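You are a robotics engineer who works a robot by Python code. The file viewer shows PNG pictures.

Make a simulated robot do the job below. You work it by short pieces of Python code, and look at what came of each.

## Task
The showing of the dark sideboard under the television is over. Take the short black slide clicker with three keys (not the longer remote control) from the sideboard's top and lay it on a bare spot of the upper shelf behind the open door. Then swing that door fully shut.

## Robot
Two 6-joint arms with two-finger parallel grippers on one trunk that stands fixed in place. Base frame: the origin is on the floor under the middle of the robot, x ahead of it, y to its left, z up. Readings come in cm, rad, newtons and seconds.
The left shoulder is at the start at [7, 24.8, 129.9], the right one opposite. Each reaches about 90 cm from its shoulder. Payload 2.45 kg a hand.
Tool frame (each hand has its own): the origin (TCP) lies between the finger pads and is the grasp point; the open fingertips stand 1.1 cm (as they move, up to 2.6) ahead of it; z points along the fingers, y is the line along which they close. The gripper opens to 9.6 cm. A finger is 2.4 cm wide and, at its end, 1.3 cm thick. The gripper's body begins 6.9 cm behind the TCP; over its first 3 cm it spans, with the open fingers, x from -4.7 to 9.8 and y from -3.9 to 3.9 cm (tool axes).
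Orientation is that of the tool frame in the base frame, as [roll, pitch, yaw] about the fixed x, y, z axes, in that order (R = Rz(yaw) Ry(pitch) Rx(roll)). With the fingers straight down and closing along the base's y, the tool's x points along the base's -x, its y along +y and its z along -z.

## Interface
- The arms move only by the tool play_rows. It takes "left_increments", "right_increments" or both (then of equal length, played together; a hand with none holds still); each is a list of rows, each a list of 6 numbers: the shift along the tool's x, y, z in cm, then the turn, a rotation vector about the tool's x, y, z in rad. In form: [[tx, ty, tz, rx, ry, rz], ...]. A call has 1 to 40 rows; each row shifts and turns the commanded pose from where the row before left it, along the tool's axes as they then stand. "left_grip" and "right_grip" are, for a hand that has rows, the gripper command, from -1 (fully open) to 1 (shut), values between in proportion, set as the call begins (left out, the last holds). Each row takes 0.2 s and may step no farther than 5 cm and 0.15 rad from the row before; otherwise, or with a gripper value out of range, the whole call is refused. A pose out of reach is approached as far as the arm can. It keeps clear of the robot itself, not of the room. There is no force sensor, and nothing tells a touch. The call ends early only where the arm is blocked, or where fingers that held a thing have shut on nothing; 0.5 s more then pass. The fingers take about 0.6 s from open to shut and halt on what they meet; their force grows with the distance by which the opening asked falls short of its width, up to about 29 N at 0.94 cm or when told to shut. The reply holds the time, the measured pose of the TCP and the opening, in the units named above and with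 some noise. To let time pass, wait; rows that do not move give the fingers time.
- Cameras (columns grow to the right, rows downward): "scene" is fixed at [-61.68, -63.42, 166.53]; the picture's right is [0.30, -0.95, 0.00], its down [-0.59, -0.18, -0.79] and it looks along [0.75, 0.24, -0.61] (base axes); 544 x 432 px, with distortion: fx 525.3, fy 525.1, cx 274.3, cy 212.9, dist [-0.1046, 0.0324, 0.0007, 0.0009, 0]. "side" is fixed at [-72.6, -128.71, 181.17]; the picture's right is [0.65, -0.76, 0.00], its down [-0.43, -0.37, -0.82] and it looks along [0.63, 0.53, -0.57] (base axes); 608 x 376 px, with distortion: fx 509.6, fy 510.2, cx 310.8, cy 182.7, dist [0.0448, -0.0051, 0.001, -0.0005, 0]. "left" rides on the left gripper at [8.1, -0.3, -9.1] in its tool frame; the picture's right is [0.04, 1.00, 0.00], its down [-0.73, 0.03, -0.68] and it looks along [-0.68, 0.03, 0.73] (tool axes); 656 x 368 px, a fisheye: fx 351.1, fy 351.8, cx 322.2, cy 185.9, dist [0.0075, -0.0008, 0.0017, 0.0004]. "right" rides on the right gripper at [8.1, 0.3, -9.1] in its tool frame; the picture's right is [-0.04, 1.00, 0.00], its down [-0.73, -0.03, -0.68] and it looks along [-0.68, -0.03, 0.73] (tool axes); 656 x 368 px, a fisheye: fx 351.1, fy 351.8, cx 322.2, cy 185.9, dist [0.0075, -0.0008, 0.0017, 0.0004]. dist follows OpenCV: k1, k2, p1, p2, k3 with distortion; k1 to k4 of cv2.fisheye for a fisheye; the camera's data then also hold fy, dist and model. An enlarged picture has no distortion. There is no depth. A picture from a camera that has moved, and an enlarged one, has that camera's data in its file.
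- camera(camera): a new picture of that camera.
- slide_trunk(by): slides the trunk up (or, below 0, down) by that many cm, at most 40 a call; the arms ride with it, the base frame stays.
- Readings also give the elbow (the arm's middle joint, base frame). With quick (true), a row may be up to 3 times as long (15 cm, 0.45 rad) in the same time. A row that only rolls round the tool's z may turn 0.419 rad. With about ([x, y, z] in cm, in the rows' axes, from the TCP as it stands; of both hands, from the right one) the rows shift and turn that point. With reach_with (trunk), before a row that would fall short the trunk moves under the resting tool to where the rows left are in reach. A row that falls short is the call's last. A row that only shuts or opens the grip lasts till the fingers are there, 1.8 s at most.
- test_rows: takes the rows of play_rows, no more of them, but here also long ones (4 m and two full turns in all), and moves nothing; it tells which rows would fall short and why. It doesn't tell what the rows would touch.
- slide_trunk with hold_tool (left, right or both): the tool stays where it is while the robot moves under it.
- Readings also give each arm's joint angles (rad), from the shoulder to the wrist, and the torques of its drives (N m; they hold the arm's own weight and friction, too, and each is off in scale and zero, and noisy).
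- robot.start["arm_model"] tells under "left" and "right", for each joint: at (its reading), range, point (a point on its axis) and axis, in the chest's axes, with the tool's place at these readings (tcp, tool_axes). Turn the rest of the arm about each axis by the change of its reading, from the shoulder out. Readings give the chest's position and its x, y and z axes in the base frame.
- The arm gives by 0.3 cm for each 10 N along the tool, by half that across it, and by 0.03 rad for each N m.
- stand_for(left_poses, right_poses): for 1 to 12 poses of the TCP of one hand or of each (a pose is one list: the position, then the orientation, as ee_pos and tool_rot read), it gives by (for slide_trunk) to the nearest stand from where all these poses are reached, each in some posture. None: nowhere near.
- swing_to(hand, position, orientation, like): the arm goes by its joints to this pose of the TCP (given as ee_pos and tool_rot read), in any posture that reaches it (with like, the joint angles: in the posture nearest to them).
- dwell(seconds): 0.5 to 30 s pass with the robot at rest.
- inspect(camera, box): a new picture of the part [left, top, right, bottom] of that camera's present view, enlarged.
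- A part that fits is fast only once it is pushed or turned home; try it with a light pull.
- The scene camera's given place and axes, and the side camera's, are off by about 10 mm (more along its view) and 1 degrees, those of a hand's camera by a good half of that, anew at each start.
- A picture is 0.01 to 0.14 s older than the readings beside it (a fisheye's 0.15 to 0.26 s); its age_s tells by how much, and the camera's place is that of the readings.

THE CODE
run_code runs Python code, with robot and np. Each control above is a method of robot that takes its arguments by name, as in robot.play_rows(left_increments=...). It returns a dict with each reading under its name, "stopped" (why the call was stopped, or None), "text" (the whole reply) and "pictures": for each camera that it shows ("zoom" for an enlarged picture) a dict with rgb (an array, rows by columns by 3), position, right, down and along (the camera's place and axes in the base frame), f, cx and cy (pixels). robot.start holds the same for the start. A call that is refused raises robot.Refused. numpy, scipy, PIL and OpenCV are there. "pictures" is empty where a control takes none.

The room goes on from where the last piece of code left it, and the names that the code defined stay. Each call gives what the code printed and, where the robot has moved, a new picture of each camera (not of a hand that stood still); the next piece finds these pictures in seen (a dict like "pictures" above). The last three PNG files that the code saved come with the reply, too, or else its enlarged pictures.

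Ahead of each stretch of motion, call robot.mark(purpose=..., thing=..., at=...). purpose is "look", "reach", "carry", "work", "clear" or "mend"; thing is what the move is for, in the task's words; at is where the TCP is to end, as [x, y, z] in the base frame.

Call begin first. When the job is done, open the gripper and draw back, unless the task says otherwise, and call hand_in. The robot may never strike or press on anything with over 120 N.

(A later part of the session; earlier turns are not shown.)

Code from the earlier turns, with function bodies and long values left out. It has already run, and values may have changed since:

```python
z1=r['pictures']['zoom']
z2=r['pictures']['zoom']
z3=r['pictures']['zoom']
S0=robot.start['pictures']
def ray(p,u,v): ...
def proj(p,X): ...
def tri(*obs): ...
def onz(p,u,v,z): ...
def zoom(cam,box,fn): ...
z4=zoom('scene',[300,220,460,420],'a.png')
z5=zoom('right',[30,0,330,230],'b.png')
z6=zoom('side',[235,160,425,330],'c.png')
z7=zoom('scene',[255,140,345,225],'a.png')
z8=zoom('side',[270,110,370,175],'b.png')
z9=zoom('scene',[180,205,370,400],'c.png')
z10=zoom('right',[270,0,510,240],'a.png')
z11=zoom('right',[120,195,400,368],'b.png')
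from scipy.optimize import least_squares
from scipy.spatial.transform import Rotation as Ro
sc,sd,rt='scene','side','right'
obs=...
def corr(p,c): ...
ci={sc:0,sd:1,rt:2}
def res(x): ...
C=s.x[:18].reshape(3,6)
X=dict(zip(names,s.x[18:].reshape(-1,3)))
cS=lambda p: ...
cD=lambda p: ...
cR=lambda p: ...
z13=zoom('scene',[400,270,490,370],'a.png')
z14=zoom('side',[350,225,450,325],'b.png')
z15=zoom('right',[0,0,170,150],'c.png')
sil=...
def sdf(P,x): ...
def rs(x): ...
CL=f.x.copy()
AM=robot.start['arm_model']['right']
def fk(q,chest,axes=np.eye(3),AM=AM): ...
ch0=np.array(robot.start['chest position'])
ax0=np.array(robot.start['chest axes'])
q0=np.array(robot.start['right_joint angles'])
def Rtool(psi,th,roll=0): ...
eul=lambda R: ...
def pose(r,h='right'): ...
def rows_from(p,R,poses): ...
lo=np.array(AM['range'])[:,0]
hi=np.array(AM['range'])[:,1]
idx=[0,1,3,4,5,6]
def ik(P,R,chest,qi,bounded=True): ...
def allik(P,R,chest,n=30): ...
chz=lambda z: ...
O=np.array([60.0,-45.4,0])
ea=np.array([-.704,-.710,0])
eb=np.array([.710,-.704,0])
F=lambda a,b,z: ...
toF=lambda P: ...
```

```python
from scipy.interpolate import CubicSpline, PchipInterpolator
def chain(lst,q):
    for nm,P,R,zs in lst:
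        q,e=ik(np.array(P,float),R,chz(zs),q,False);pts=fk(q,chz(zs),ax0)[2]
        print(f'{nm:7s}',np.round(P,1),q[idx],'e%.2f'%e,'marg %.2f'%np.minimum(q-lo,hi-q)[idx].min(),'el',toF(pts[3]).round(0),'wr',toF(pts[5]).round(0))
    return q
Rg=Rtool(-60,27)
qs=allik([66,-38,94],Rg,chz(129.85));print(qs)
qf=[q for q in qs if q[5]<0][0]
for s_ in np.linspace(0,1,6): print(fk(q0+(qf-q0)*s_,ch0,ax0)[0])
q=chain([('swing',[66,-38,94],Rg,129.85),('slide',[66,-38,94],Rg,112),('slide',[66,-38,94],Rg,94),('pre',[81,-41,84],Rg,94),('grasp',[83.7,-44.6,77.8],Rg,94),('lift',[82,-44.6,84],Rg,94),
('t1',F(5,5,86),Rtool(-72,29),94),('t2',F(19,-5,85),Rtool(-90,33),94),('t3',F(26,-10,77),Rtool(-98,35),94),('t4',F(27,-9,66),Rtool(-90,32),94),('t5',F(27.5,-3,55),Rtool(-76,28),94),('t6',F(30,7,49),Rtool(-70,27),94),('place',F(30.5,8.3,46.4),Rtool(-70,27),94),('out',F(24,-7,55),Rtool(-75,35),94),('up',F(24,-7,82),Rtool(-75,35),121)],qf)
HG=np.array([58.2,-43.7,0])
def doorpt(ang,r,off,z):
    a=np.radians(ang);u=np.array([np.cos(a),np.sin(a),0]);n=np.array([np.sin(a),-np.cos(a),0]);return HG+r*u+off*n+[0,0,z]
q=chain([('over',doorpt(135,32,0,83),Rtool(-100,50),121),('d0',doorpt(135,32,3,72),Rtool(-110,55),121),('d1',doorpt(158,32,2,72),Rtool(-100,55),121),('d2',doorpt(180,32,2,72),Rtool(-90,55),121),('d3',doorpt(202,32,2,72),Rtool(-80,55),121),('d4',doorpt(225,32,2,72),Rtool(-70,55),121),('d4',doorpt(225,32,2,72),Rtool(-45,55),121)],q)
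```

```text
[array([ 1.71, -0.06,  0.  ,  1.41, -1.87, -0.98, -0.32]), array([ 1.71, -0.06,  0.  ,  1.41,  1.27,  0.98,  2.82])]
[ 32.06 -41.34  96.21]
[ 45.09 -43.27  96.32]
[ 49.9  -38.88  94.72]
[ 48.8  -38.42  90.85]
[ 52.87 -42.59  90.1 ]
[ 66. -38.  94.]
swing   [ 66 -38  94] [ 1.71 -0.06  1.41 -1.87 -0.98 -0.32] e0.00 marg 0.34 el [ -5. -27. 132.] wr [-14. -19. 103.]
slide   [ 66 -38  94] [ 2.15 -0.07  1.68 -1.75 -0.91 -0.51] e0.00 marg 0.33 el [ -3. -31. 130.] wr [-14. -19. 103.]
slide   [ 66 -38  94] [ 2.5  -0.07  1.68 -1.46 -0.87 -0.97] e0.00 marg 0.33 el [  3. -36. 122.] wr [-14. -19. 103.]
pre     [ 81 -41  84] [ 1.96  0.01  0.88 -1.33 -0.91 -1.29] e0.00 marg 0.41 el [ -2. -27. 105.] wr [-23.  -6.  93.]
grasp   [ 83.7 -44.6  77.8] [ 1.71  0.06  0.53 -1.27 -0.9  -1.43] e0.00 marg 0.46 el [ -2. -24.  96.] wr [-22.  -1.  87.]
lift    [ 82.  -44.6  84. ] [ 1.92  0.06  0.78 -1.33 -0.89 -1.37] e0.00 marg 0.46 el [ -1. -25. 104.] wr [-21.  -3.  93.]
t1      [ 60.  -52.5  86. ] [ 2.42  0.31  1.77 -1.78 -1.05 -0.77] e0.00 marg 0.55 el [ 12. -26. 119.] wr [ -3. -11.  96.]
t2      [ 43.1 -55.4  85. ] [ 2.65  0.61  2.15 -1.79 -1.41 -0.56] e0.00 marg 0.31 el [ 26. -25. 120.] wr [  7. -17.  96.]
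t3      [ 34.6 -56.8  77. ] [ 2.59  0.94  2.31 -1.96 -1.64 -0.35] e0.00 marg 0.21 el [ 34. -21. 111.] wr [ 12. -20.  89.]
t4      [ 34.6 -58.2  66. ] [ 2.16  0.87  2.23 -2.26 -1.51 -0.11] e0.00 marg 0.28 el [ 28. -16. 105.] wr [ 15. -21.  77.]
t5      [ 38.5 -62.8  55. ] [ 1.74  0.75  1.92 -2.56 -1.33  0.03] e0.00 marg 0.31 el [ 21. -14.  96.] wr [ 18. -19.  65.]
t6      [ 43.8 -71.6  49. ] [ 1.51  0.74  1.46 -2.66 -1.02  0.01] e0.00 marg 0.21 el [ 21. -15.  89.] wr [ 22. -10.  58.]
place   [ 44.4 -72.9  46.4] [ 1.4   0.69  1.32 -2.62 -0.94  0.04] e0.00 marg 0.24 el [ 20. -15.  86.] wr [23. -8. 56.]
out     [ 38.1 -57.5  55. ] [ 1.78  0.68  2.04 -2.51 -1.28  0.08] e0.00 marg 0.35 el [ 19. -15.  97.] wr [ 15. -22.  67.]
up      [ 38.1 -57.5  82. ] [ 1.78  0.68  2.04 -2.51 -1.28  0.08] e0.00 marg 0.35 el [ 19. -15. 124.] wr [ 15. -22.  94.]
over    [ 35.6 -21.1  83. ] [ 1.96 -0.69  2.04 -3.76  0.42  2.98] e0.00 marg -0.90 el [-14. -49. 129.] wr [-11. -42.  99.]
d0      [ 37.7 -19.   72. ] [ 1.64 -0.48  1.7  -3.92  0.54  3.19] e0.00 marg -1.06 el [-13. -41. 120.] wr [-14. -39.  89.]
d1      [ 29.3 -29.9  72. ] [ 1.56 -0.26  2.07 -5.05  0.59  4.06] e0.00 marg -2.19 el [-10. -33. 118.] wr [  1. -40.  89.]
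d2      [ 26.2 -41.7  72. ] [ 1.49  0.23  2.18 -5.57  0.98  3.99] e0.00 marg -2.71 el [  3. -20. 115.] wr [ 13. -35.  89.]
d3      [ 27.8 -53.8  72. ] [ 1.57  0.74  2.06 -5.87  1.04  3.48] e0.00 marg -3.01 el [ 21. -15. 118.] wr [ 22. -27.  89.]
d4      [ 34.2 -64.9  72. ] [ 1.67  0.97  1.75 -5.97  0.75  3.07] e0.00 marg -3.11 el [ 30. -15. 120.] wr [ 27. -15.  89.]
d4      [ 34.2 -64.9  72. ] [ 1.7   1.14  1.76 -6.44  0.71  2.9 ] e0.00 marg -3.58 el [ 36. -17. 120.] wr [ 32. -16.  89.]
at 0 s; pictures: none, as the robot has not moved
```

```python
P1=np.array([75.,-37.5,95.])
q1,e=ik(P1,Rg,ch0,qf);print(q1,e)
path=np.array([fk(q0+(q1-q0)*s_,ch0,ax0)[0] for s_ in np.linspace(0,1,21)]);print(path.min(0))
assert path[:,2].min()>88
robot.mark(purpose='reach',thing='slide clicker',at=list(P1))
r=robot.swing_to(hand='right',position=list(P1),orientation=eul(Rg),like=[float(v) for v in q1]);print(r['text'])
if r['stopped'] is None and np.abs(np.array(r['right_joint angles'])-q1).max()<.2:
    r=robot.slide_trunk(by=-36,hold_tool='right');print(r['text'])
```

```text
[ 1.58 -0.05  0.    0.94 -1.63 -0.92 -0.74] 1.23888541614778e-10
[ 32.06 -47.29  89.83]
t: 4.2
left_ee_pos: [56.36, 24.73, 96.13]
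left_tool_rot: [3.141, -0.001, -3.142]
left_gripper_width: 9.61
left_joint angles: [2.059, -0.002, 0.0, 1.689, -0.002, -0.367, 0.002]
left_joint torques: [21.78, -0.5, 1.05, -2.72, 0.16, -0.11, 0.01]
left_elbow: [41.61, 24.97, 144.84]
right_ee_pos: [74.99, -37.57, 95.08]
right_tool_rot: [3.136, -1.096, -1.047]
right_gripper_width: 9.6
right_joint angles: [1.609, -0.056, 0.0, 0.981, -1.639, -0.922, -0.716]
right_joint torques: [25.96, -0.02, -1.58, -4.37, -0.59, -0.9, -0.05]
right_elbow: [44.89, -22.59, 128.07]
trunk travel left (down, up): [-78.3, 5.7]
chest position: [0.76, 0.07, 129.87]
chest axes: [[1.0, 0.0001, -0.0049], [-0.0001, 1.0, 0.0], [0.0049, 0.0, 1.0]]
t: 10.2
left_ee_pos: [56.4, 24.89, 59.95]
left_tool_rot: [3.141, -0.001, -3.142]
left_gripper_width: 9.61
left_joint angles: [2.053, 0.0, 0.0, 1.679, -0.003, -0.37, 0.003]
left_joint torques: [21.21, 0.37, 1.11, -3.14, 0.15, -0.16, 0.07]
left_elbow: [41.77, 24.88, 108.98]
right_ee_pos: [74.87, -37.47, 95.14]
right_tool_rot: [3.131, -1.094, -1.045]
right_gripper_width: 9.6
right_joint angles: [2.316, -0.065, 0.0, 1.25, -1.278, -0.937, -1.269]
right_joint torques: [23.65, -0.34, -1.58, -5.71, -1.1, -0.29, 0.0]
right_elbow: [36.67, -22.72, 117.02]
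trunk travel left (down, up): [-42.3, 41.7]
chest position: [0.39, -0.12, 94.02]
chest axes: [[1.0, 0.0, -0.0047], [0.0, 1.0, 0.0], [0.0047, 0.0, 1.0]]
at 10 s; pictures: scene, right, left, side
```

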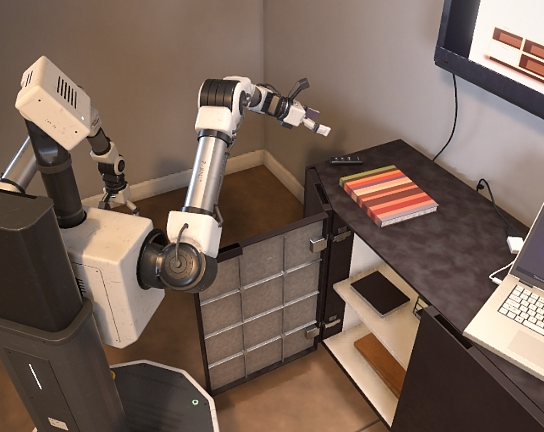

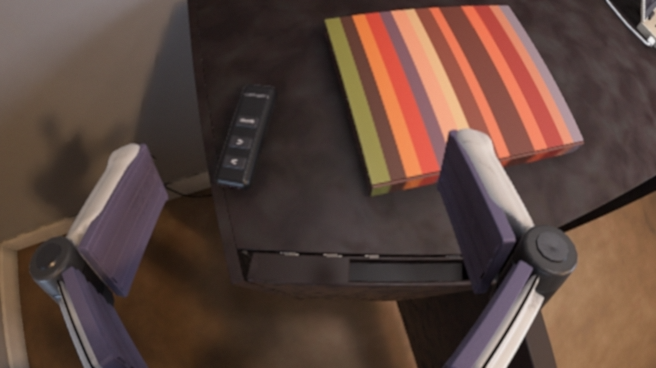

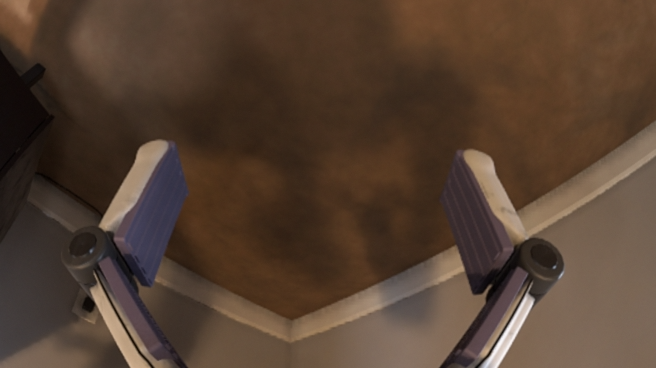

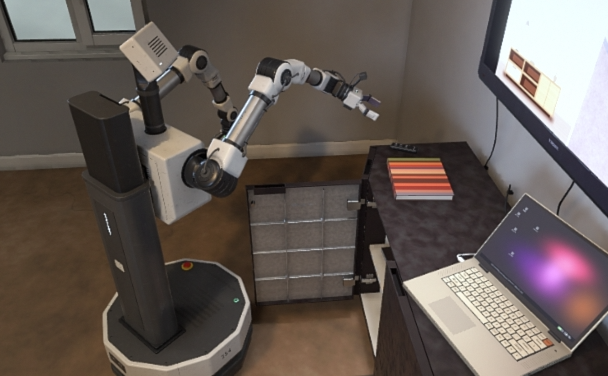

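```python
S1=seen.copy();r1=r
y1=zoom('right',[180,70,310,200],'a.png')
y2=zoom('scene',[270,75,360,175],'b.png')
y3=zoom('side',[325,70,425,160],'c.png')
print(r.keys())
```

```text
dict_keys(['stopped', 'text', 't', 'left_ee_pos', 'left_tool_rot', 'left_gripper_width', 'left_joint angles', 'left_joint torques', 'left_elbow', 'right_ee_pos', 'right_tool_rot', 'right_gripper_width', 'right_joint angles', 'right_joint torques', 'right_elbow', 'trunk travel left (down, up)', 'chest position', 'chest axes', 'pictures'])
at 10 s; pictures: a.png, b.png, c.png
```

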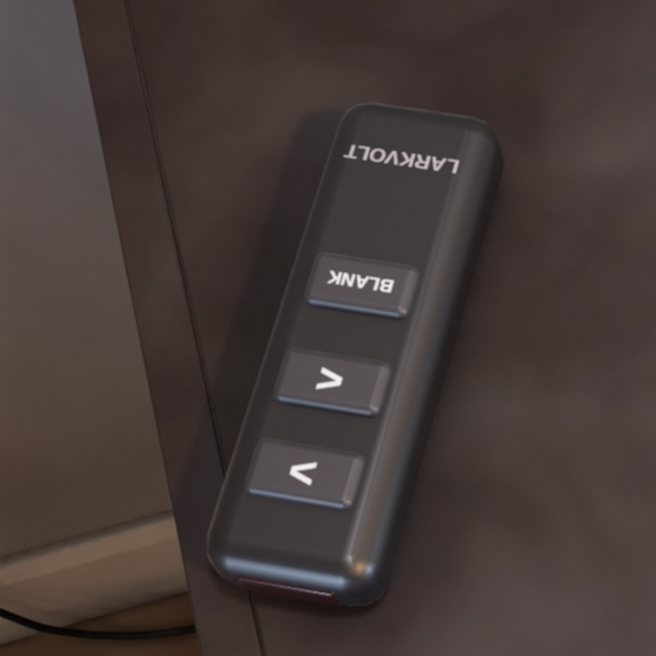

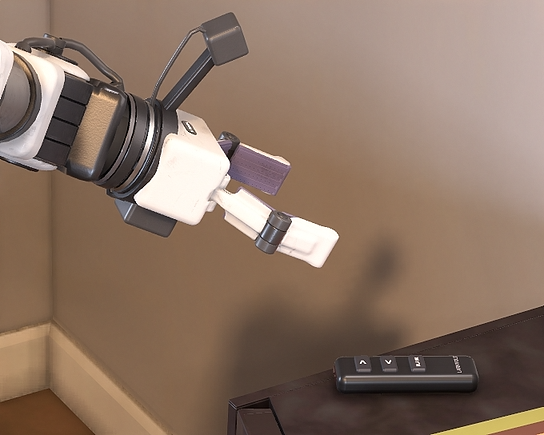

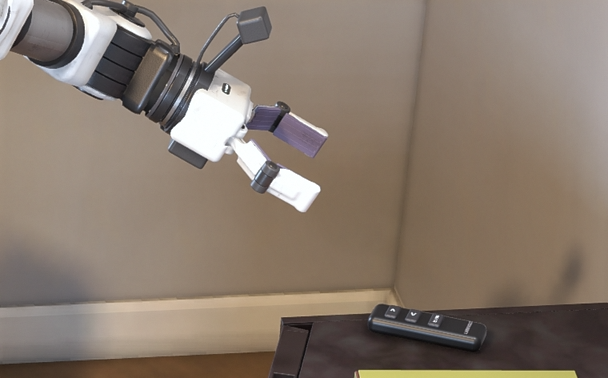

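```python
y4=zoom('right',[305,0,605,215],'a.png')
y5=zoom('right',[20,130,200,310],'b.png')
y6=zoom('right',[410,115,600,305],'c.png')
```

```text
at 10 s; pictures: a.png, b.png, c.png
```

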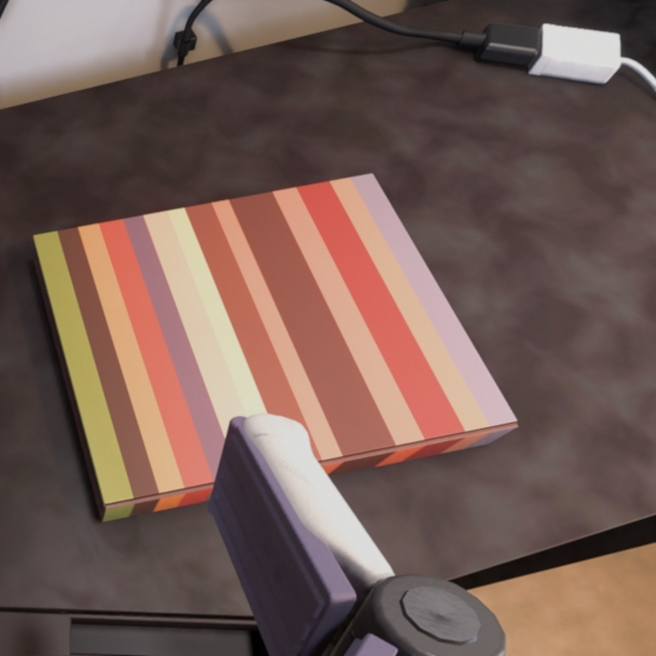

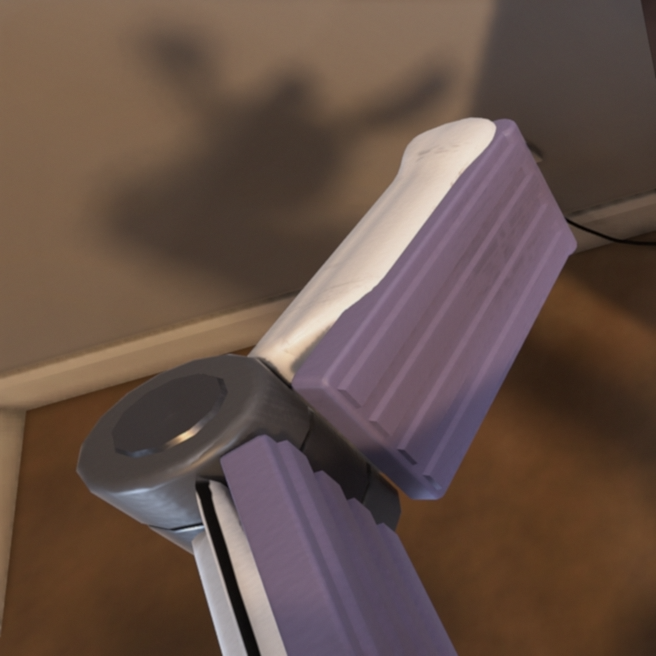

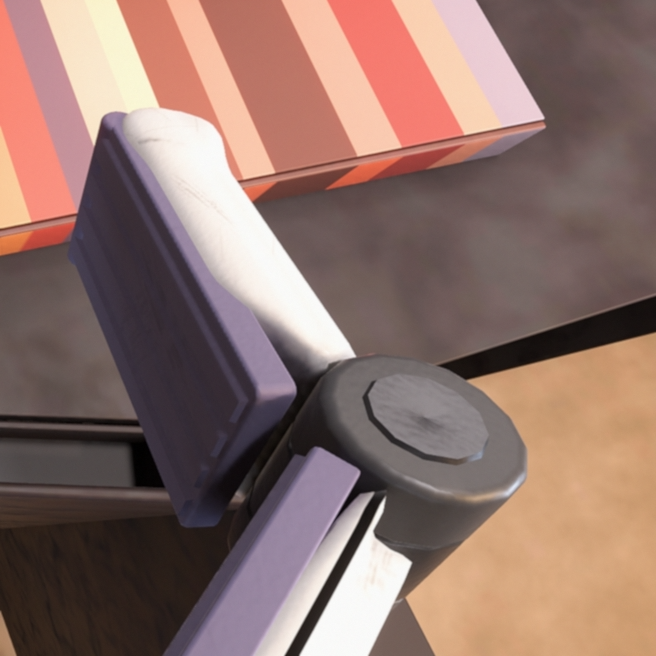

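```python
def corrH(p,c):
    q=dict(p);B=np.stack([p['right'],p['down'],p['along']],1);B2=B@Ro.from_rotvec(c[3:]).as_matrix()
    q['position']=np.array(p['position'])+B@c[:3];q['right'],q['down'],q['along']=B2.T
    return q
ob={k:list(v) for k,v in obs.items() if k not in('fL1','fL2','knR','knL')}
for k,o in {'key1':(y1,303,473),'key3':(y1,361,282),'bkA':(y4,104,503),'bkB':(y4,34,235),'bkC':(y4,517,421),'bkD':(y4,373,174)}.items(): ob[k].append(('r2',)+o)
pA,RA=pose(robot.start);pB,RB=pose(r1)
def tobs(k):
    kx,ky,kz,tx,tz=k
    return [(sc,z7,146,340,pA,RA,[tx,4.8,tz]),(sd,z8,168,270,pA,RA,[tx,4.8,tz]),(sc,z7,162,308,pA,RA,[-tx,4.8,tz]),(sd,z8,198,252,pA,RA,[-tx,4.8,tz]),
    (sc,z7,389,298,pA,RA,[kx,-ky,kz]),(sd,z8,327,266,pA,RA,[kx,-ky,kz]),(sc,z7,120,251,pA,RA,[kx,ky,kz]),
    (sc,y2,291,167,pB,RB,[tx,-4.8,tz]),(sc,y2,274,195,pB,RB,[-tx,-4.8,tz]),(sd,y3,327,137,pB,RB,[tx,-4.8,tz]),(sd,y3,312,158,pB,RB,[-tx,-4.8,tz]),
    ('h',y5,514,121,pB,RB,[tx,-4.8,tz]),('h',y5,578,245,pB,RB,[-tx,-4.8,tz]),('h',y6,104,114,pB,RB,[tx,4.8,tz]),('h',y6,69,256,pB,RB,[-tx,4.8,tz]),('h',y5,170,414,pB,RB,[kx,-ky,kz]),('h',y6,427,417,pB,RB,[kx,ky,kz])]
nm2=list(ob)
def cam(c,p,C): return corr(p,C[ci[c]]) if c in(sc,sd) else corrH(p,C[2])
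def res2(x):
    C=x[:18].reshape(3,6);k=x[18:23];X=dict(zip(nm2,x[23:].reshape(-1,3)));r=[]
    for n in nm2:
        for c,p,u,v in ob[n]:
            o,d=ray(cam(c,p,C),u,v);w=X[n]-o;r+=list(np.cross(d,w/np.linalg.norm(w))/(0.0007 if c in(sc,sd) else 0.003))
    for c,p,u,v,pp,RR,t in tobs(k):
        o,d=ray(cam(c,p,C),u,v);r+=list(np.cross(d,pp+RR@t-o)/(.08 if c=='h' else .12))
    for i in range(3):
        s=1 if i<2 else .6
        r+=list(C[i,:3]/(1.2*s))+list(C[i,3:]/(0.015*s))
    r+=[(k[3]-1.15)/.08,(k[4]-1.05)/.08]
    for a,b in [('bkA','bkB'),('bkA','bkC'),('bkC','bkD'),('n1','n2'),('n3','n4'),('bb1','bb2'),('bb2','bb3'),('bb3','bb4')]: r.append((X[a][2]-X[b][2])/.1)
    for a,b in [('n1','n3'),('n2','n4')]: r+=list((X[a][:2]-X[b][:2])/.15)
    return np.array(r)
s2=least_squares(res2,np.r_[C[:2].ravel(),np.zeros(6),[1.7,6.1,-4,1.15,1.05],np.array([X[n] for n in nm2]).ravel()])
C2=s2.x[:18].reshape(3,6);print(C2[:,:3],np.degrees(C2[:,3:]),s2.cost,s2.x[18:23])
X2=dict(zip(nm2,s2.x[23:].reshape(-1,3)))
for n in nm2: print(n,X2[n],tri(*[(cam(c,p,C2),u,v) for c,p,u,v in ob[n]])[1])
cS=lambda p:corr(p,C2[0]); cD=lambda p:corr(p,C2[1]); cR=lambda p:corrH(p,C2[2])
sil={'z1':(cS(z1),sil['z1'][1]),'z2':(cD(z2),sil['z2'][1]),'z3':(cR(z3),sil['z3'][1]),'y1':(cR(y1),[(340,125),(275,325),(208,545),(290,598),(365,607),(392,575),(450,365),(503,165),(480,119),(365,103)])}
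f=least_squares(rs,CL,diff_step=1e-4);print(f.x,np.degrees(f.x[3]),np.abs(f.fun).max());CL=f.x.copy()
print('book bottom',tri((cS(z1),176,304),(cR(y4),103,521),(cR(z3),279,109)))
print('top corner',tri((cS(y2),229,399),(cD(y3),281,318),(cR(S1['right']),233,284)))
```

```text
[[-1.11 -0.6   1.25]
 [ 0.01 -0.62 -0.48]
 [ 0.88 -0.2   1.79]] [[ 0.09 -0.59 -0.9 ]
 [-0.08  0.04 -0.27]
 [-0.19 -0.03  0.32]] 18.929664948435214 [ 1.19  6.16 -3.56  1.21  1.01]
key1 [ 85.75 -41.71  77.07] [0.05, 0.03, 0.05, 0.04]
key3 [ 87.01 -45.73  77.05] [0.06, 0.03, 0.05, 0.03]
bkA [ 74.1  -45.34  77.31] [0.04, 0.05, 0.02, 0.01]
bkB [ 86.64 -60.5   77.33] [0.02, 0.04, 0.07, 0.03]
bkC [ 55.57 -60.47  77.31] [0.04, 0.14, 0.05, 0.14]
bkD [ 68.27 -75.7   77.33] [0.13, 0.17, 0.05]
topback [109.15 -60.87  74.84] [0.13, 0.04, 0.12]
n1 [ 47.88 -34.66  57.6 ] [0.08, 0.04, 0.12]
n2 [ 37.71 -24.56  57.6 ] [0.11, 0.11, 0.01]
n3 [ 47.89 -34.66  28.57] [0.1, 0.08, 0.08]
n4 [ 37.71 -24.59  28.58] [0.06, 0.06]
shelfL [ 61.41 -47.93  43.3 ] [0.19, 0.18, 0.09]
bb1 [ 62.02 -53.47  44.63] [0.22, 0.22]
bb2 [ 51.32 -65.51  44.64] [0.04, 0.04]
bb3 [ 60.43 -73.19  44.67] [0.02, 0.02]
bb4 [ 71.01 -61.16  44.68] [0.08, 0.08]
[ 86.78 -44.97  75.11  -1.26  11.01   3.5    1.72   0.7 ] -72.22815182536128 0.1105031855772226
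book bottom (array([ 73.82, -45.12,  75.07]), [0.01, 0.0, 0.01])
top corner (array([ 80.71, -32.44,  75.03]), [0.06, 0.07, 0.02])
at 10 s; pictures: none, as the robot has not moved
```

```python
from scipy.spatial.transform import RotationSpline
def smooth(p,R,wps,vmax=3.0,wmax=.1,nmin=3):
    Ps=np.array([p]+[w[0] for w in wps],float);Rs=Ro.from_matrix([R]+[w[1] for w in wps])
    seg=np.maximum(np.linalg.norm(np.diff(Ps,axis=0),axis=1)/vmax,(Rs[:-1].inv()*Rs[1:]).magnitude()/wmax)+1e-6
    t=np.r_[0,np.cumsum(seg)];T=t[-1];n=max(nmin,int(np.ceil(T+2)))
    v=np.minimum(1,np.minimum(np.arange(n)+1,n-np.arange(n))/3.);s=np.minimum(np.cumsum(v)/v.sum()*T,T)
    cs=PchipInterpolator(t,toF(Ps));rs_=RotationSpline(t,Rs)
    Bi=np.linalg.inv(np.stack([ea,eb,[0,0,1]]))
    return [(O+Bi@cs(x),rs_(x).as_matrix()) for x in s]
p,R=pose(r)
qn=np.array(r['right_joint angles']);print(fk(qn,np.array(r['chest position']),r['chest axes'])[0],p)
Cc=np.array([CL[0],CL[1],0])
for psi in(-56,-58,-60,-62):
    Rg=Rtool(psi,26);d=np.array([np.cos(np.radians(psi)),np.sin(np.radians(psi)),0]);wg=-Rg[:,1]
    G=Cc-1.5*d-1.5*wg+[0,0,77.5]
    ps=smooth(p,R,[(G-2*d+[0,0,4.5],Rg),(G,Rg)])
    print(psi,G,np.linalg.norm(G-20.7*Rg[:,2]-[6.95,-24.8,94]),ik(G,Rg,chz(94),qn)[0],robot.test_rows(right_increments=rows_from(p,R,ps))['text'])
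```

```text
[ 74.47 -37.43  95.38] [ 74.87 -37.47  95.14]
-56 [ 84.69 -44.56  77.5 ] 67.88737754270313 [ 1.71  0.07  0.    0.54 -1.33 -0.83 -1.42] every row is in reach
-58 [ 84.71 -44.49  77.5 ] 68.41723126595944 [ 1.66  0.06  0.    0.44 -1.27 -0.88 -1.48] every row is in reach
-60 [ 84.73 -44.42  77.5 ] 68.96562700533791 [ 1.57  0.05  0.    0.24 -1.18 -0.95 -1.6 ] every row is in reach
-62 [ 84.75 -44.35  77.5 ] 69.53146598229782 [ 1.54  0.05  0.    0.18 -1.16 -0.99 -1.61] right hand would fall short: row 10 (row 10: the arm is stretched; short by 0.9 cm and 0.0 rad; the last pose is in reach with the trunk moved by -5.0 cm; with reach_with the robot looks for a place from which the rows are in reach)
at 10 s; pictures: scene, side
```

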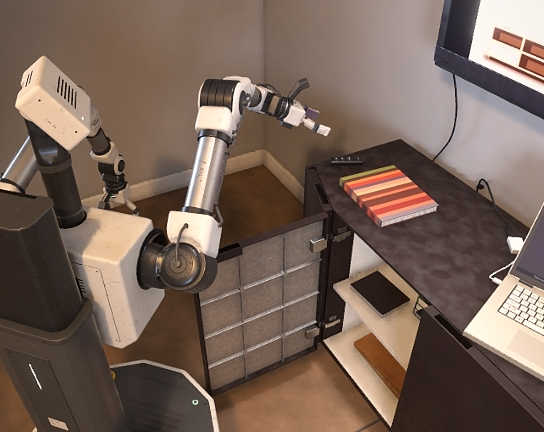

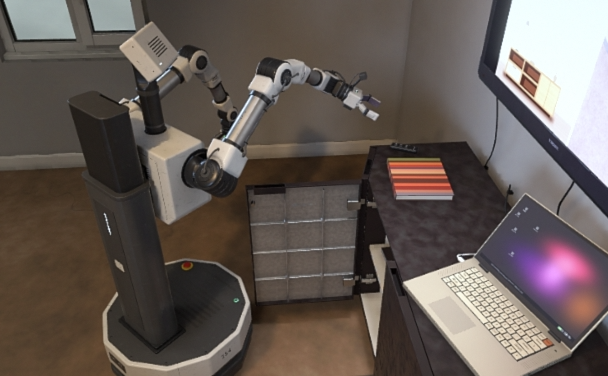

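```python
psi=-58;Rg=Rtool(psi,26);d=np.array([np.cos(np.radians(psi)),np.sin(np.radians(psi)),0]);wg=-Rg[:,1]
G=Cc-1.5*d-1.5*wg+[0,0,77.5];PRE=G-1.5*d+[0,0,3.2]
def brief(r): print({k:r[k] for k in('stopped','t','right_ee_pos','right_tool_rot','right_gripper_width','right_joint angles','right_joint torques','chest position')})
robot.mark(purpose='reach',thing='slide clicker',at=list(G))
r=robot.play_rows(right_increments=rows_from(p,R,smooth(p,R,[(PRE,Rg)])));brief(r);print(PRE,eul(Rg))
y7=zoom('scene',[300,110,390,190],'a.png')
y8=zoom('side',[345,105,445,175],'b.png')
```

```text
{'stopped': None, 't': 12.2, 'right_ee_pos': [84.21, -43.38, 80.57], 'right_tool_rot': [-3.134, -1.119, -1.01], 'right_gripper_width': 9.6, 'right_joint angles': [1.819, 0.044, 0.0, 0.681, -1.347, -0.864, -1.36], 'right_joint torques': [27.79, -0.88, -1.52, -5.47, -1.05, -0.19, 0.06], 'chest position': [0.44, -0.14, 94.02]}
[ 83.91 -43.22  80.7 ] [np.float64(3.141592653589793), np.float64(-1.117010721276371), np.float64(-1.0122909661567112)]
at 12 s; pictures: scene, right, side, a.png, b.png
```

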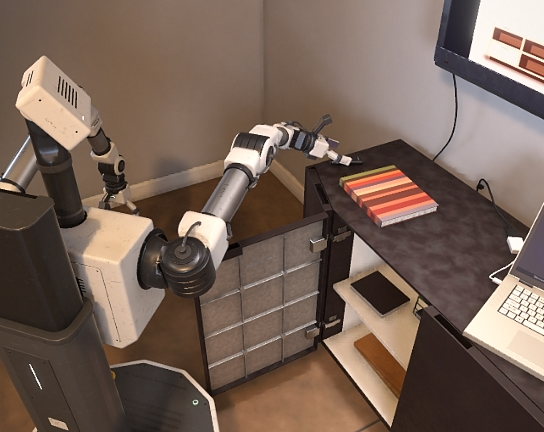

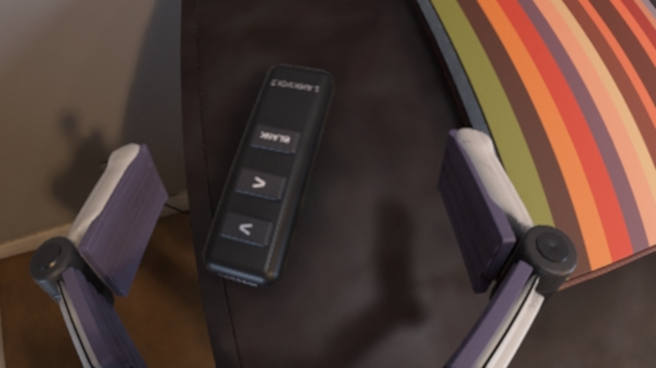

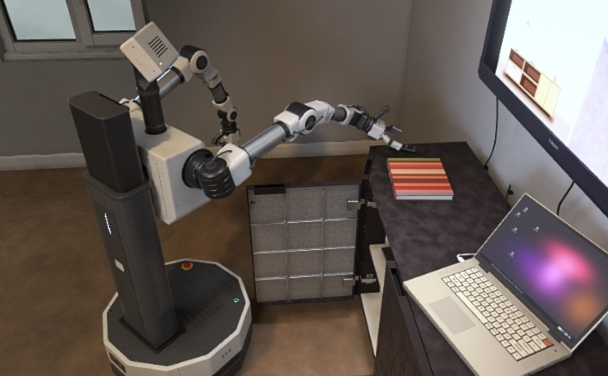

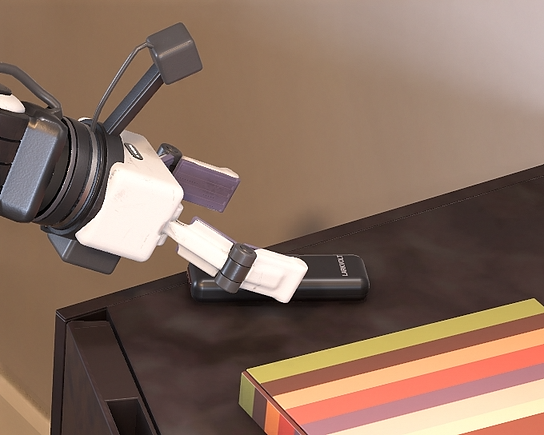

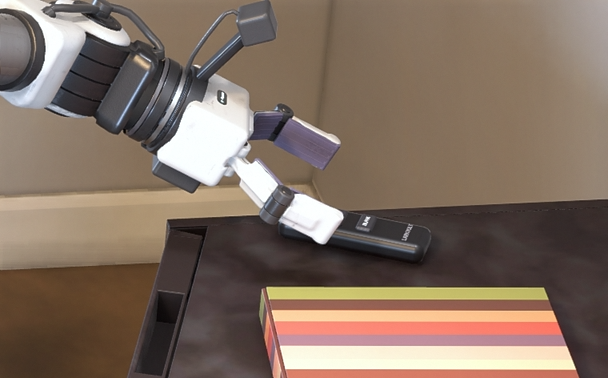

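```python
S2=seen.copy();r2=r
print('key1',tri((cR(S2['right']),245,229),(cR(y1),303,473)),X2['key1'],onz(cR(S2['right']),245,229,77.06))
print('key3',tri((cR(S2['right']),273.5,137),(cR(y1),361,282)),X2['key3'],onz(cR(S2['right']),273.5,137,77.06))
p,R=pose(r)
print('tip low',tri((cS(y7),221,212),(cD(y8),324,170)),p+R@[-1.2,-4.8,1.02])
def clk(CLx):
    Rz=Ro.from_euler('z',CLx[3]).as_matrix()
    return np.array([np.array([CLx[0],CLx[1],CLx[2]+.86])+Rz@[sx*CLx[4]/2,sy*CLx[5]/2,0] for sx,sy in[(-1,-1),(-1,1),(0,1),(1,1),(1,-1)]])
print((clk(CL)-G)@Rg)
print('book',(np.array([X2['bkA'],X2['bkB']])-G)@Rg)
```

```text
key1 (array([ 86.05, -41.8 ,  76.53]), [0.04, 0.04]) [ 85.75 -41.71  77.07] [ 85.9  -41.73  77.06]
key3 (array([ 88.38, -46.68,  74.51]), [0.02, 0.02]) [ 87.01 -45.73  77.05] [ 87.2  -45.7   77.06]
tip low (array([ 88.65, -40.83,  78.9 ]), [0.02, 0.02]) [ 88.47 -41.13  79.06]
[[-3.24 -1.16 -3.17]
 [-2.87 -4.55 -2.39]
 [-0.53 -3.2   2.4 ]
 [ 1.81 -1.84  7.2 ]
 [ 1.44  1.55  6.43]]
book [[-2.32  9.45 -4.33]
 [ 6.25  6.84 13.19]]
at 12 s; pictures: none, as the robot has not moved
```

```python
G2=G+[.15,0,.03]
rows=rows_from(p,R,smooth(p,R,[(G2,Rg)],vmax=1.5))
t=robot.test_rows(right_increments=rows)['text'];print(t);assert 'every row' in t
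r=robot.play_rows(right_increments=rows);brief(r);print(G2)
p,R=pose(r)
if r['stopped'] is None and np.linalg.norm(p-G2)<.4 and abs(p[2]-G2[2])<.2:
    r=robot.play_rows(right_increments=[[0]*6],right_grip=1);brief(r)
y7=zoom('scene',[300,110,390,190],'a.png')
y8=zoom('side',[345,105,445,175],'b.png')
```

```text
every row is in reach
{'stopped': None, 't': 14.3, 'right_ee_pos': [84.78, -44.36, 77.56], 'right_tool_rot': [-3.134, -1.12, -1.019], 'right_gripper_width': 9.6, 'right_joint angles': [1.7, 0.056, 0.0, 0.517, -1.306, -0.869, -1.421], 'right_joint torques': [28.52, -1.32, -1.3, -5.85, -1.02, -0.2, -0.01], 'chest position': [0.43, -0.14, 94.02]}
[ 84.86 -44.49  77.53]
{'stopped': None, 't': 15.5, 'right_ee_pos': [84.89, -44.29, 77.46], 'right_tool_rot': [-3.138, -1.116, -1.02], 'right_gripper_width': 3.6, 'right_joint angles': [1.7, 0.056, 0.0, 0.517, -1.302, -0.871, -1.424], 'right_joint torques': [28.3, -0.52, -1.49, -5.47, -1.05, -0.22, -0.03], 'chest position': [0.42, -0.14, 94.02]}
at 16 s; pictures: scene, right, side, a.png, b.png
```

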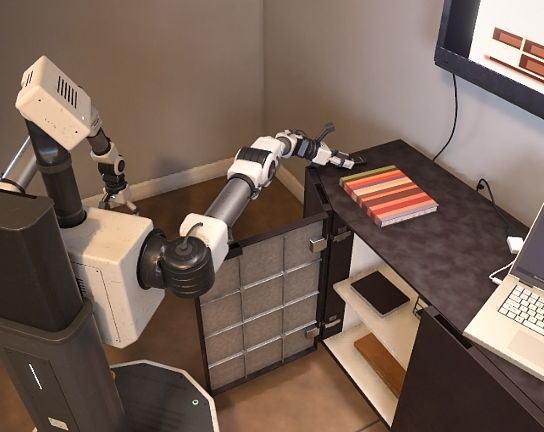

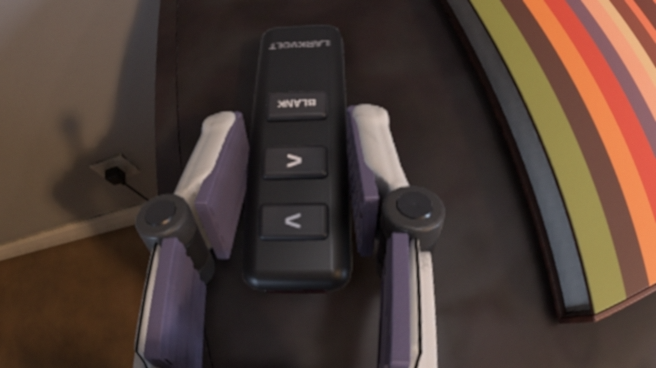

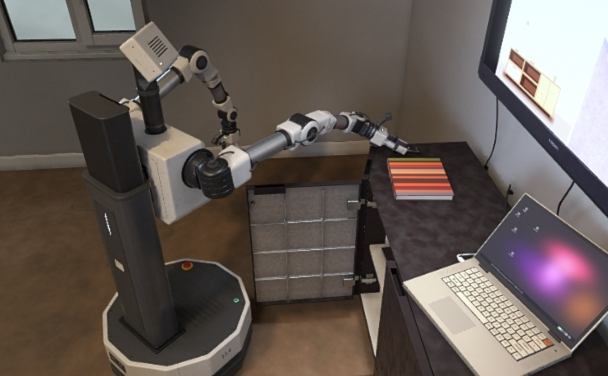

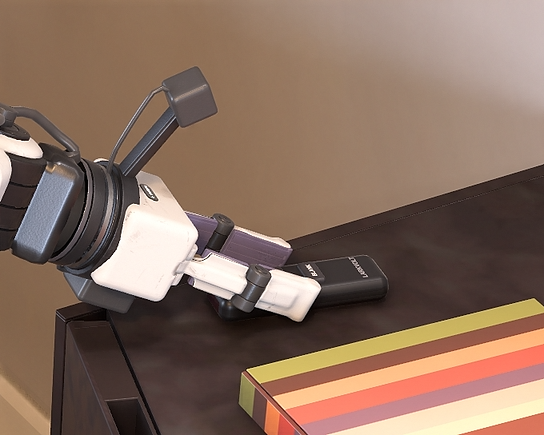

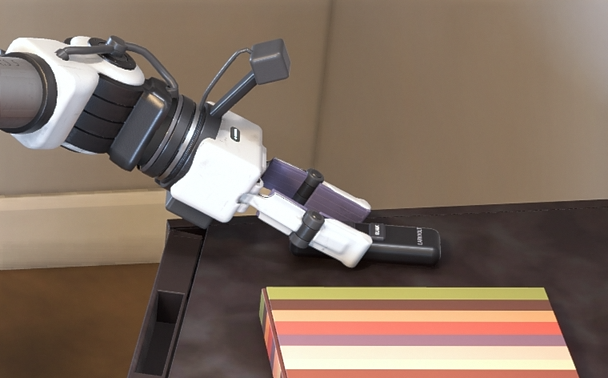

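```python
S3=seen.copy();r3=r;p,R=pose(r)
k3=tri((cR(S3['right']),297,103),(cS(y7),310,270),(cD(y8),377,229));print('key3',k3)
print('logo',tri((cR(S3['right']),300,45),(cS(y7),358,267),(cD(y8),420,237)),'before',tri((cR(y1),401,159),(cS(z1),291,151),(cD(z2),329,163)))
k1=onz(cR(S3['right']),293,221,77.06);print(k1,np.linalg.norm(k1-k3[0]))
ZT=75.03;ZS=43.3
e1=onz(cR(z5),0,235,ZT);e2=onz(cR(z11),433,197,ZT);print(e1,e2,onz(cS(z4),192,5,ZT),onz(cS(z4),372,178,ZT))
O=np.array([e2[0],e2[1],0]);ea=(e1-e2)/np.linalg.norm(e1-e2);eb=np.array([-ea[1],ea[0],0]);print(O,ea,eb)
T=lambda *o:(toF(tri(*o)[0]),tri(*o)[1])
print('shelf',toF([onz(cR(z5),273,140,ZS),onz(cR(z5),597,381,ZS), onz(cS(z4),168,137,ZS),onz(cS(z4),325,312,ZS)]))
print('books', toF([onz(cR(z5),u,v,ZS) for u,v in[(268,280),(386,360),(215,297)]]), T((cR(z15),633,478),(cS(z13),129,181)))
print('black',toF([X2[k] for k in('bb1','bb2','bb3','bb4')]))
print('door top free inner',T((cS(z9),92,127),(cD(z6),116,65)),'outer',T((cS(z9),83,116),(cD(z6),116,56)))
print('door top hinge inner',T((cS(z7),418,391),(cD(z6),374,51),(cR(z10),66,588)),'outer',T((cS(z7),402,366),(cD(z6),374,43),(cR(z10),95,611)))
print('right door top corner',T((cS(z13),174,164),(cD(z14),253,135),(cR(z15),58,211)),T((cS(z13),213,152),(cD(z14),285,135),(cR(z15),48,256)))
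def onF(pic,u,v,axis,val):
    o,dd=ray(pic,u,v);a=toF(o);b=toF(o+dd)-a;return a+b*(val-a[axis])/b[axis]
print('catch',onF(cR(z15),226,286,0,41.3),onF(cR(z15),301,330,0,41.3))
```

```text
key3 (array([ 86.46, -46.98,  77.13]), [0.1, 0.08, 0.02])
logo (array([ 88.1 , -49.68,  76.78]), [0.08, 0.04, 0.06]) before (array([ 88.01, -48.7 ,  76.77]), [0.01, 0.04, 0.03])
[ 84.39 -43.46  77.06] 4.081792430921354
[ 32.29 -73.87  75.03] [ 60.57 -45.47  75.03] [ 55.22 -50.21  75.03] [ 30.08 -75.21  75.03]
[ 60.57 -45.47   0.  ] [-0.71 -0.71  0.  ] [ 0.71 -0.71  0.  ]
shelf [[41.69  2.38 43.3 ]
 [ 1.26  2.08 43.3 ]
 [ 1.    2.45 43.3 ]
 [38.22  2.63 43.3 ]]
books [[37.88 17.25 43.3 ]
 [23.46 18.   43.3 ]
 [41.9  23.59 43.3 ]] (array([23.33, 17.97, 43.19]), [0.24, 0.24])
black [[ 4.65  6.67 44.63]
 [20.74  7.59 44.64]
 [19.75 19.46 44.67]
 [ 3.76 18.47 44.68]]
door top free inner (array([  2.5 , -44.72,  75.01]), [0.2, 0.2]) outer (array([ -0.14, -44.81,  74.83]), [0.09, 0.09])
door top hinge inner (array([ 2.31, -2.76, 74.8 ]), [0.05, 0.03, 0.03]) outer (array([-0.1 , -2.31, 74.77]), [0.1, 0.06, 0.06])
right door top corner (array([43.21, -2.44, 74.75]), [0.17, 0.12, 0.08]) (array([43.57,  0.02, 74.78]), [0.11, 0.13, 0.08])
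catch [41.3   1.   69.68] [41.3   6.17 63.72]
at 16 s; pictures: none, as the robot has not moved
```

```python
CLh=np.array([86.05,-46.3,75.05,np.radians(-59.6),11,3.5]);held=(clk(CLh)-p)@R;cen_t=(np.array([86.05,-46.3,75.03])-p)@R
boxes={'top':([-25,0,73],[120,46,75.05]),'left':([-25,-2.6,10],[1.2,46,75]),'right':([41.5,-2.6,10],[120,46,75]),'door':([-.2,-45,14],[2.6,-2.3,75]),'hinge':([0,-11,60],[5,8,70]),
'shelf':([1,2.2,41.3],[42,46,43.3]),'black':([3.7,6.6,43],[20.8,19.5,44.7]),'books':([23,17.2,43],[41,42,52]),'catch':([38.5,0,63],[42,7,70]),'book':([-10,9,75],[16,30,77.4]),'laptop':([46,-1,75],[95,40,100])}
def body(P,R,q,zs,hold=True,w=3.6):
    pts=fk(q,chz(zs),ax0)[2];L=[]
    for s_ in np.linspace(0,1,10): L.append(('upper',pts[1]+(pts[3]-pts[1])*s_,5.5));L.append(('fore',pts[3]+(pts[5]-pts[3])*s_,5))
    L.append(('elbow',pts[3],7.5));L.append(('wrist',pts[5],5.5));L.append(('neck',P-15*R[:,2],4.8))
    for y in(-3.9,3.9):
        for z in(-6.9,-11): L+= [('body',P+R@[x,y*k,z],0) for x,k in((-4.7,.5),(-3,1),(3,1),(10,.5))]
    for sy in(-1,1):
        for x in(-1.2,1.2): L+=[('finger',P+R@[x,sy*(w/2+1.3),2.5],0),('finger',P+R@[x,sy*(w/2+2.3),-2.2],0)]
    if hold: L+=[('clicker',P+R@h,.85) for h in held]
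    return L
def clear(L,bx=boxes):
    Q=toF(np.array([l[1] for l in L]));rad=np.array([l[2] for l in L]);o=[]
    for k,(a,b) in bx.items():
        dd=np.linalg.norm(np.maximum(np.maximum(np.array(a)-Q,Q-np.array(b)),0),axis=1)-rad;i=dd.argmin();o.append((round(float(dd[i]),1),k,L[i][0]))
    return sorted(o)[:2]
def check(ps,q,zs,**kw):
    for P,Rr in ps:
        q2,e=ik(P,Rr,chz(zs),q,False)
        print(toF(P).round(1),q2[idx],'e%.1f dq%.2f m%.2f'%(e,np.abs(q2-q).max(),np.minimum(q2-lo,hi-q2)[idx].min()),clear(body(P,Rr,q2,zs,**kw)));q=q2
    return q
Rp=Rtool(-70,26);PL=F(31,10,ZS)-Rp@cen_t;print(toF(p),toF(PL),PL)
PP=F(28.2,3.2,50.5)
wps=[(p+[-.6,.2,4.5],R),(F(-10,12,85),Rtool(-62,27)),(F(5,4,86),Rtool(-74,29)),(F(19,-5,84),Rtool(-92,32)),(F(27,-10,76),Rtool(-98,34)),(F(27.5,-9,66),Rtool(-90,32)),(F(27.5,-3,56),Rtool(-78,28)),(PP,Rp)]
ps=smooth(p,R,wps,vmax=3.6)
qn=np.array(r['right_joint angles']);q=check(ps+[(PL,Rp)],qn,94)
rows=rows_from(p,R,ps);print(len(rows),np.linalg.norm(np.array(rows)[:,:3],axis=1).max(),np.linalg.norm(np.array(rows)[:,3:],axis=1).max())
print(robot.test_rows(right_increments=rows_from(p,R,ps+[(PL,Rp)]))['text'])
```

```text
[-17.99  16.4   77.46] [29.95  7.93 45.73] [ 45.06 -72.28  45.73]
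[-18.   16.3  78.9] [ 1.68  0.06  0.44 -1.25 -0.89 -1.5 ] e0.0 dq0.08 m0.40 [(1.4, 'top', 'clicker'), (1.5, 'left', 'clicker')]
[-17.8  16.   81.3] [ 1.76  0.05  0.54 -1.27 -0.89 -1.48] e0.0 dq0.10 m0.46 [(3.9, 'book', 'clicker'), (3.9, 'left', 'clicker')]
[-16.5  15.1  83.2] [ 1.88  0.06  0.73 -1.33 -0.88 -1.38] e0.0 dq0.19 m0.46 [(4.2, 'book', 'clicker'), (5.8, 'left', 'clicker')]
[-12.9  13.4  84.5] [ 2.02  0.09  1.01 -1.45 -0.87 -1.21] e0.0 dq0.27 m0.49 [(4.6, 'book', 'clicker'), (6.9, 'top', 'clicker')]
[-9.4 11.7 85.1] [ 2.12  0.12  1.2  -1.54 -0.88 -1.09] e0.0 dq0.20 m0.52 [(5.1, 'book', 'clicker'), (7.5, 'left', 'clicker')]
[-6.2 10.1 85.4] [ 2.2   0.15  1.35 -1.59 -0.91 -1.  ] e0.0 dq0.15 m0.55 [(5.4, 'book', 'clicker'), (7.8, 'left', 'clicker')]
[-3.   8.4 85.7] [ 2.26  0.18  1.48 -1.65 -0.94 -0.92] e0.0 dq0.13 m0.58 [(5.6, 'book', 'clicker'), (8.0, 'left', 'clicker')]
[ 0.2  6.7 85.9] [ 2.33  0.22  1.6  -1.69 -0.98 -0.85] e0.0 dq0.12 m0.62 [(5.8, 'book', 'clicker'), (8.1, 'top', 'clicker')]
[ 3.3  5.  86. ] [ 2.38  0.26  1.7  -1.72 -1.03 -0.79] e0.0 dq0.10 m0.59 [(5.8, 'book', 'clicker'), (8.2, 'top', 'clicker')]
[ 6.4  3.1 86. ] [ 2.43  0.3   1.8  -1.73 -1.09 -0.74] e0.0 dq0.09 m0.54 [(5.7, 'book', 'clicker'), (8.1, 'top', 'clicker')]
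[ 9.6  1.2 85.8] [ 2.48  0.35  1.89 -1.74 -1.15 -0.68] e0.0 dq0.09 m0.49 [(5.5, 'book', 'clicker'), (7.8, 'top', 'clicker')]
[12.7 -0.9 85.4] [ 2.52  0.41  1.97 -1.75 -1.23 -0.63] e0.0 dq0.08 m0.45 [(5.7, 'book', 'clicker'), (7.3, 'top', 'clicker')]
[15.7 -2.8 84.8] [ 2.55  0.48  2.04 -1.75 -1.3  -0.58] e0.0 dq0.07 m0.41 [(6.7, 'top', 'clicker'), (7.4, 'book', 'clicker')]
[18.5 -4.7 84.2] [ 2.59  0.56  2.11 -1.76 -1.38 -0.53] e0.0 dq0.08 m0.38 [(5.9, 'top', 'clicker'), (10.1, 'book', 'clicker')]
[21.3 -6.5 83. ] [ 2.62  0.66  2.17 -1.79 -1.46 -0.48] e0.0 dq0.10 m0.34 [(4.6, 'top', 'clicker'), (13.0, 'door', 'body')]
[24.2 -8.3 80.7] [ 2.63  0.8   2.24 -1.86 -1.57 -0.42] e0.0 dq0.14 m0.27 [(3.1, 'top', 'clicker'), (10.1, 'right', 'clicker')]
[26.4 -9.7 77.9] [ 2.6   0.93  2.29 -1.95 -1.65 -0.38] e0.0 dq0.13 m0.22 [(3.1, 'top', 'clicker'), (8.1, 'right', 'clicker')]
[ 27.1 -10.   74.9] [ 2.52  0.96  2.29 -2.03 -1.64 -0.32] e0.0 dq0.08 m0.22 [(3.4, 'top', 'clicker'), (7.0, 'catch', 'clicker')]
[27.4 -9.7 71.3] [ 2.39  0.95  2.28 -2.12 -1.59 -0.25] e0.0 dq0.13 m0.24 [(4.7, 'top', 'clicker'), (6.4, 'catch', 'clicker')]
[27.5 -9.3 67.5] [ 2.23  0.9   2.24 -2.22 -1.53 -0.16] e0.0 dq0.16 m0.27 [(6.1, 'catch', 'clicker'), (6.9, 'right', 'clicker')]
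[27.5 -8.5 64.2] [ 2.09  0.85  2.19 -2.31 -1.48 -0.09] e0.0 dq0.14 m0.32 [(5.4, 'catch', 'clicker'), (6.7, 'right', 'clicker')]
[27.5 -6.8 60.9] [ 1.96  0.81  2.11 -2.39 -1.42 -0.04] e0.0 dq0.13 m0.41 [(5.7, 'catch', 'clicker'), (6.3, 'top', 'body')]
[27.5 -4.6 57.9] [ 1.84  0.77  2.   -2.46 -1.36 -0.01] e0.0 dq0.11 m0.40 [(5.4, 'top', 'body'), (7.1, 'right', 'clicker')]
[27.5 -2.3 55.2] [ 1.74  0.74  1.88 -2.52 -1.3   0.01] e0.0 dq0.11 m0.34 [(6.3, 'top', 'body'), (7.4, 'right', 'clicker')]
[27.8  0.3 52.7] [ 1.65  0.72  1.76 -2.58 -1.24  0.02] e0.0 dq0.12 m0.28 [(6.9, 'shelf', 'clicker'), (7.3, 'top', 'body')]
[28.1  2.2 51.2] [ 1.6   0.71  1.67 -2.62 -1.19  0.03] e0.0 dq0.09 m0.24 [(5.5, 'shelf', 'clicker'), (6.4, 'books', 'clicker')]
[28.2  3.2 50.5] [ 1.57  0.71  1.62 -2.64 -1.16  0.03] e0.0 dq0.05 m0.22 [(4.8, 'shelf', 'clicker'), (5.4, 'books', 'clicker')]
[29.9  7.9 45.7] [ 1.37  0.66  1.29 -2.58 -0.95  0.04] e0.0 dq0.33 m0.28 [(0.0, 'shelf', 'clicker'), (0.6, 'books', 'clicker')]
27 4.149985786060765 0.07117793256791606
every row is in reach
at 16 s; pictures: scene, side
```

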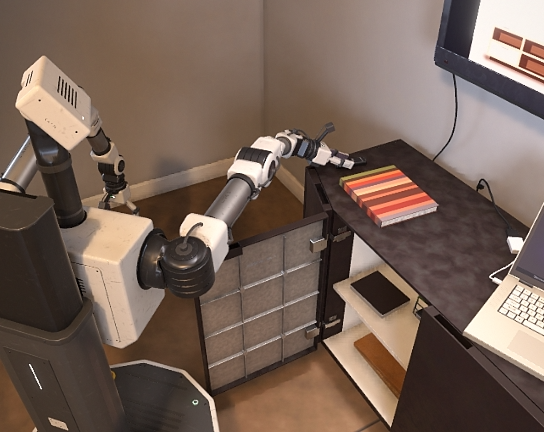

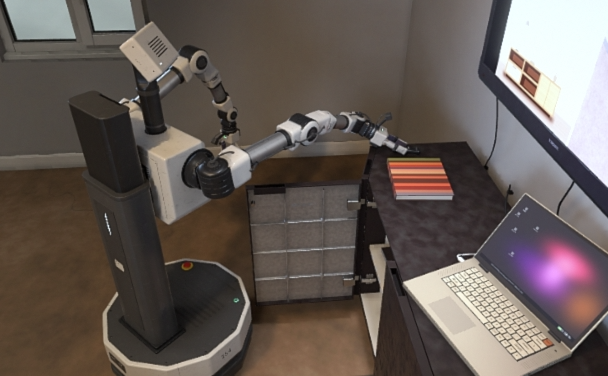

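```python
robot.mark(purpose='carry',thing='slide clicker',at=[float(v) for v in PL])
ps=smooth(p,R,[(p+[-.5,.2,3.5],R),(F(-15.5,14.6,83.8),Rtool(-59,26))],vmax=3)
r=robot.play_rows(right_increments=rows_from(p,R,ps));brief(r)
y9=zoom('side',[345,95,445,165],'b.png')
```

```text
{'stopped': None, 't': 17.6, 'right_ee_pos': [81.99, -44.83, 83.92], 'right_tool_rot': [-3.136, -1.12, -1.029], 'right_gripper_width': 3.6, 'right_joint angles': [1.955, 0.066, 0.0, 0.873, -1.408, -0.862, -1.285], 'right_joint torques': [27.65, -1.45, -1.14, -5.94, -1.21, -0.3, 0.02], 'chest position': [0.44, -0.15, 94.02]}
at 18 s; pictures: scene, right, side, b.png
```

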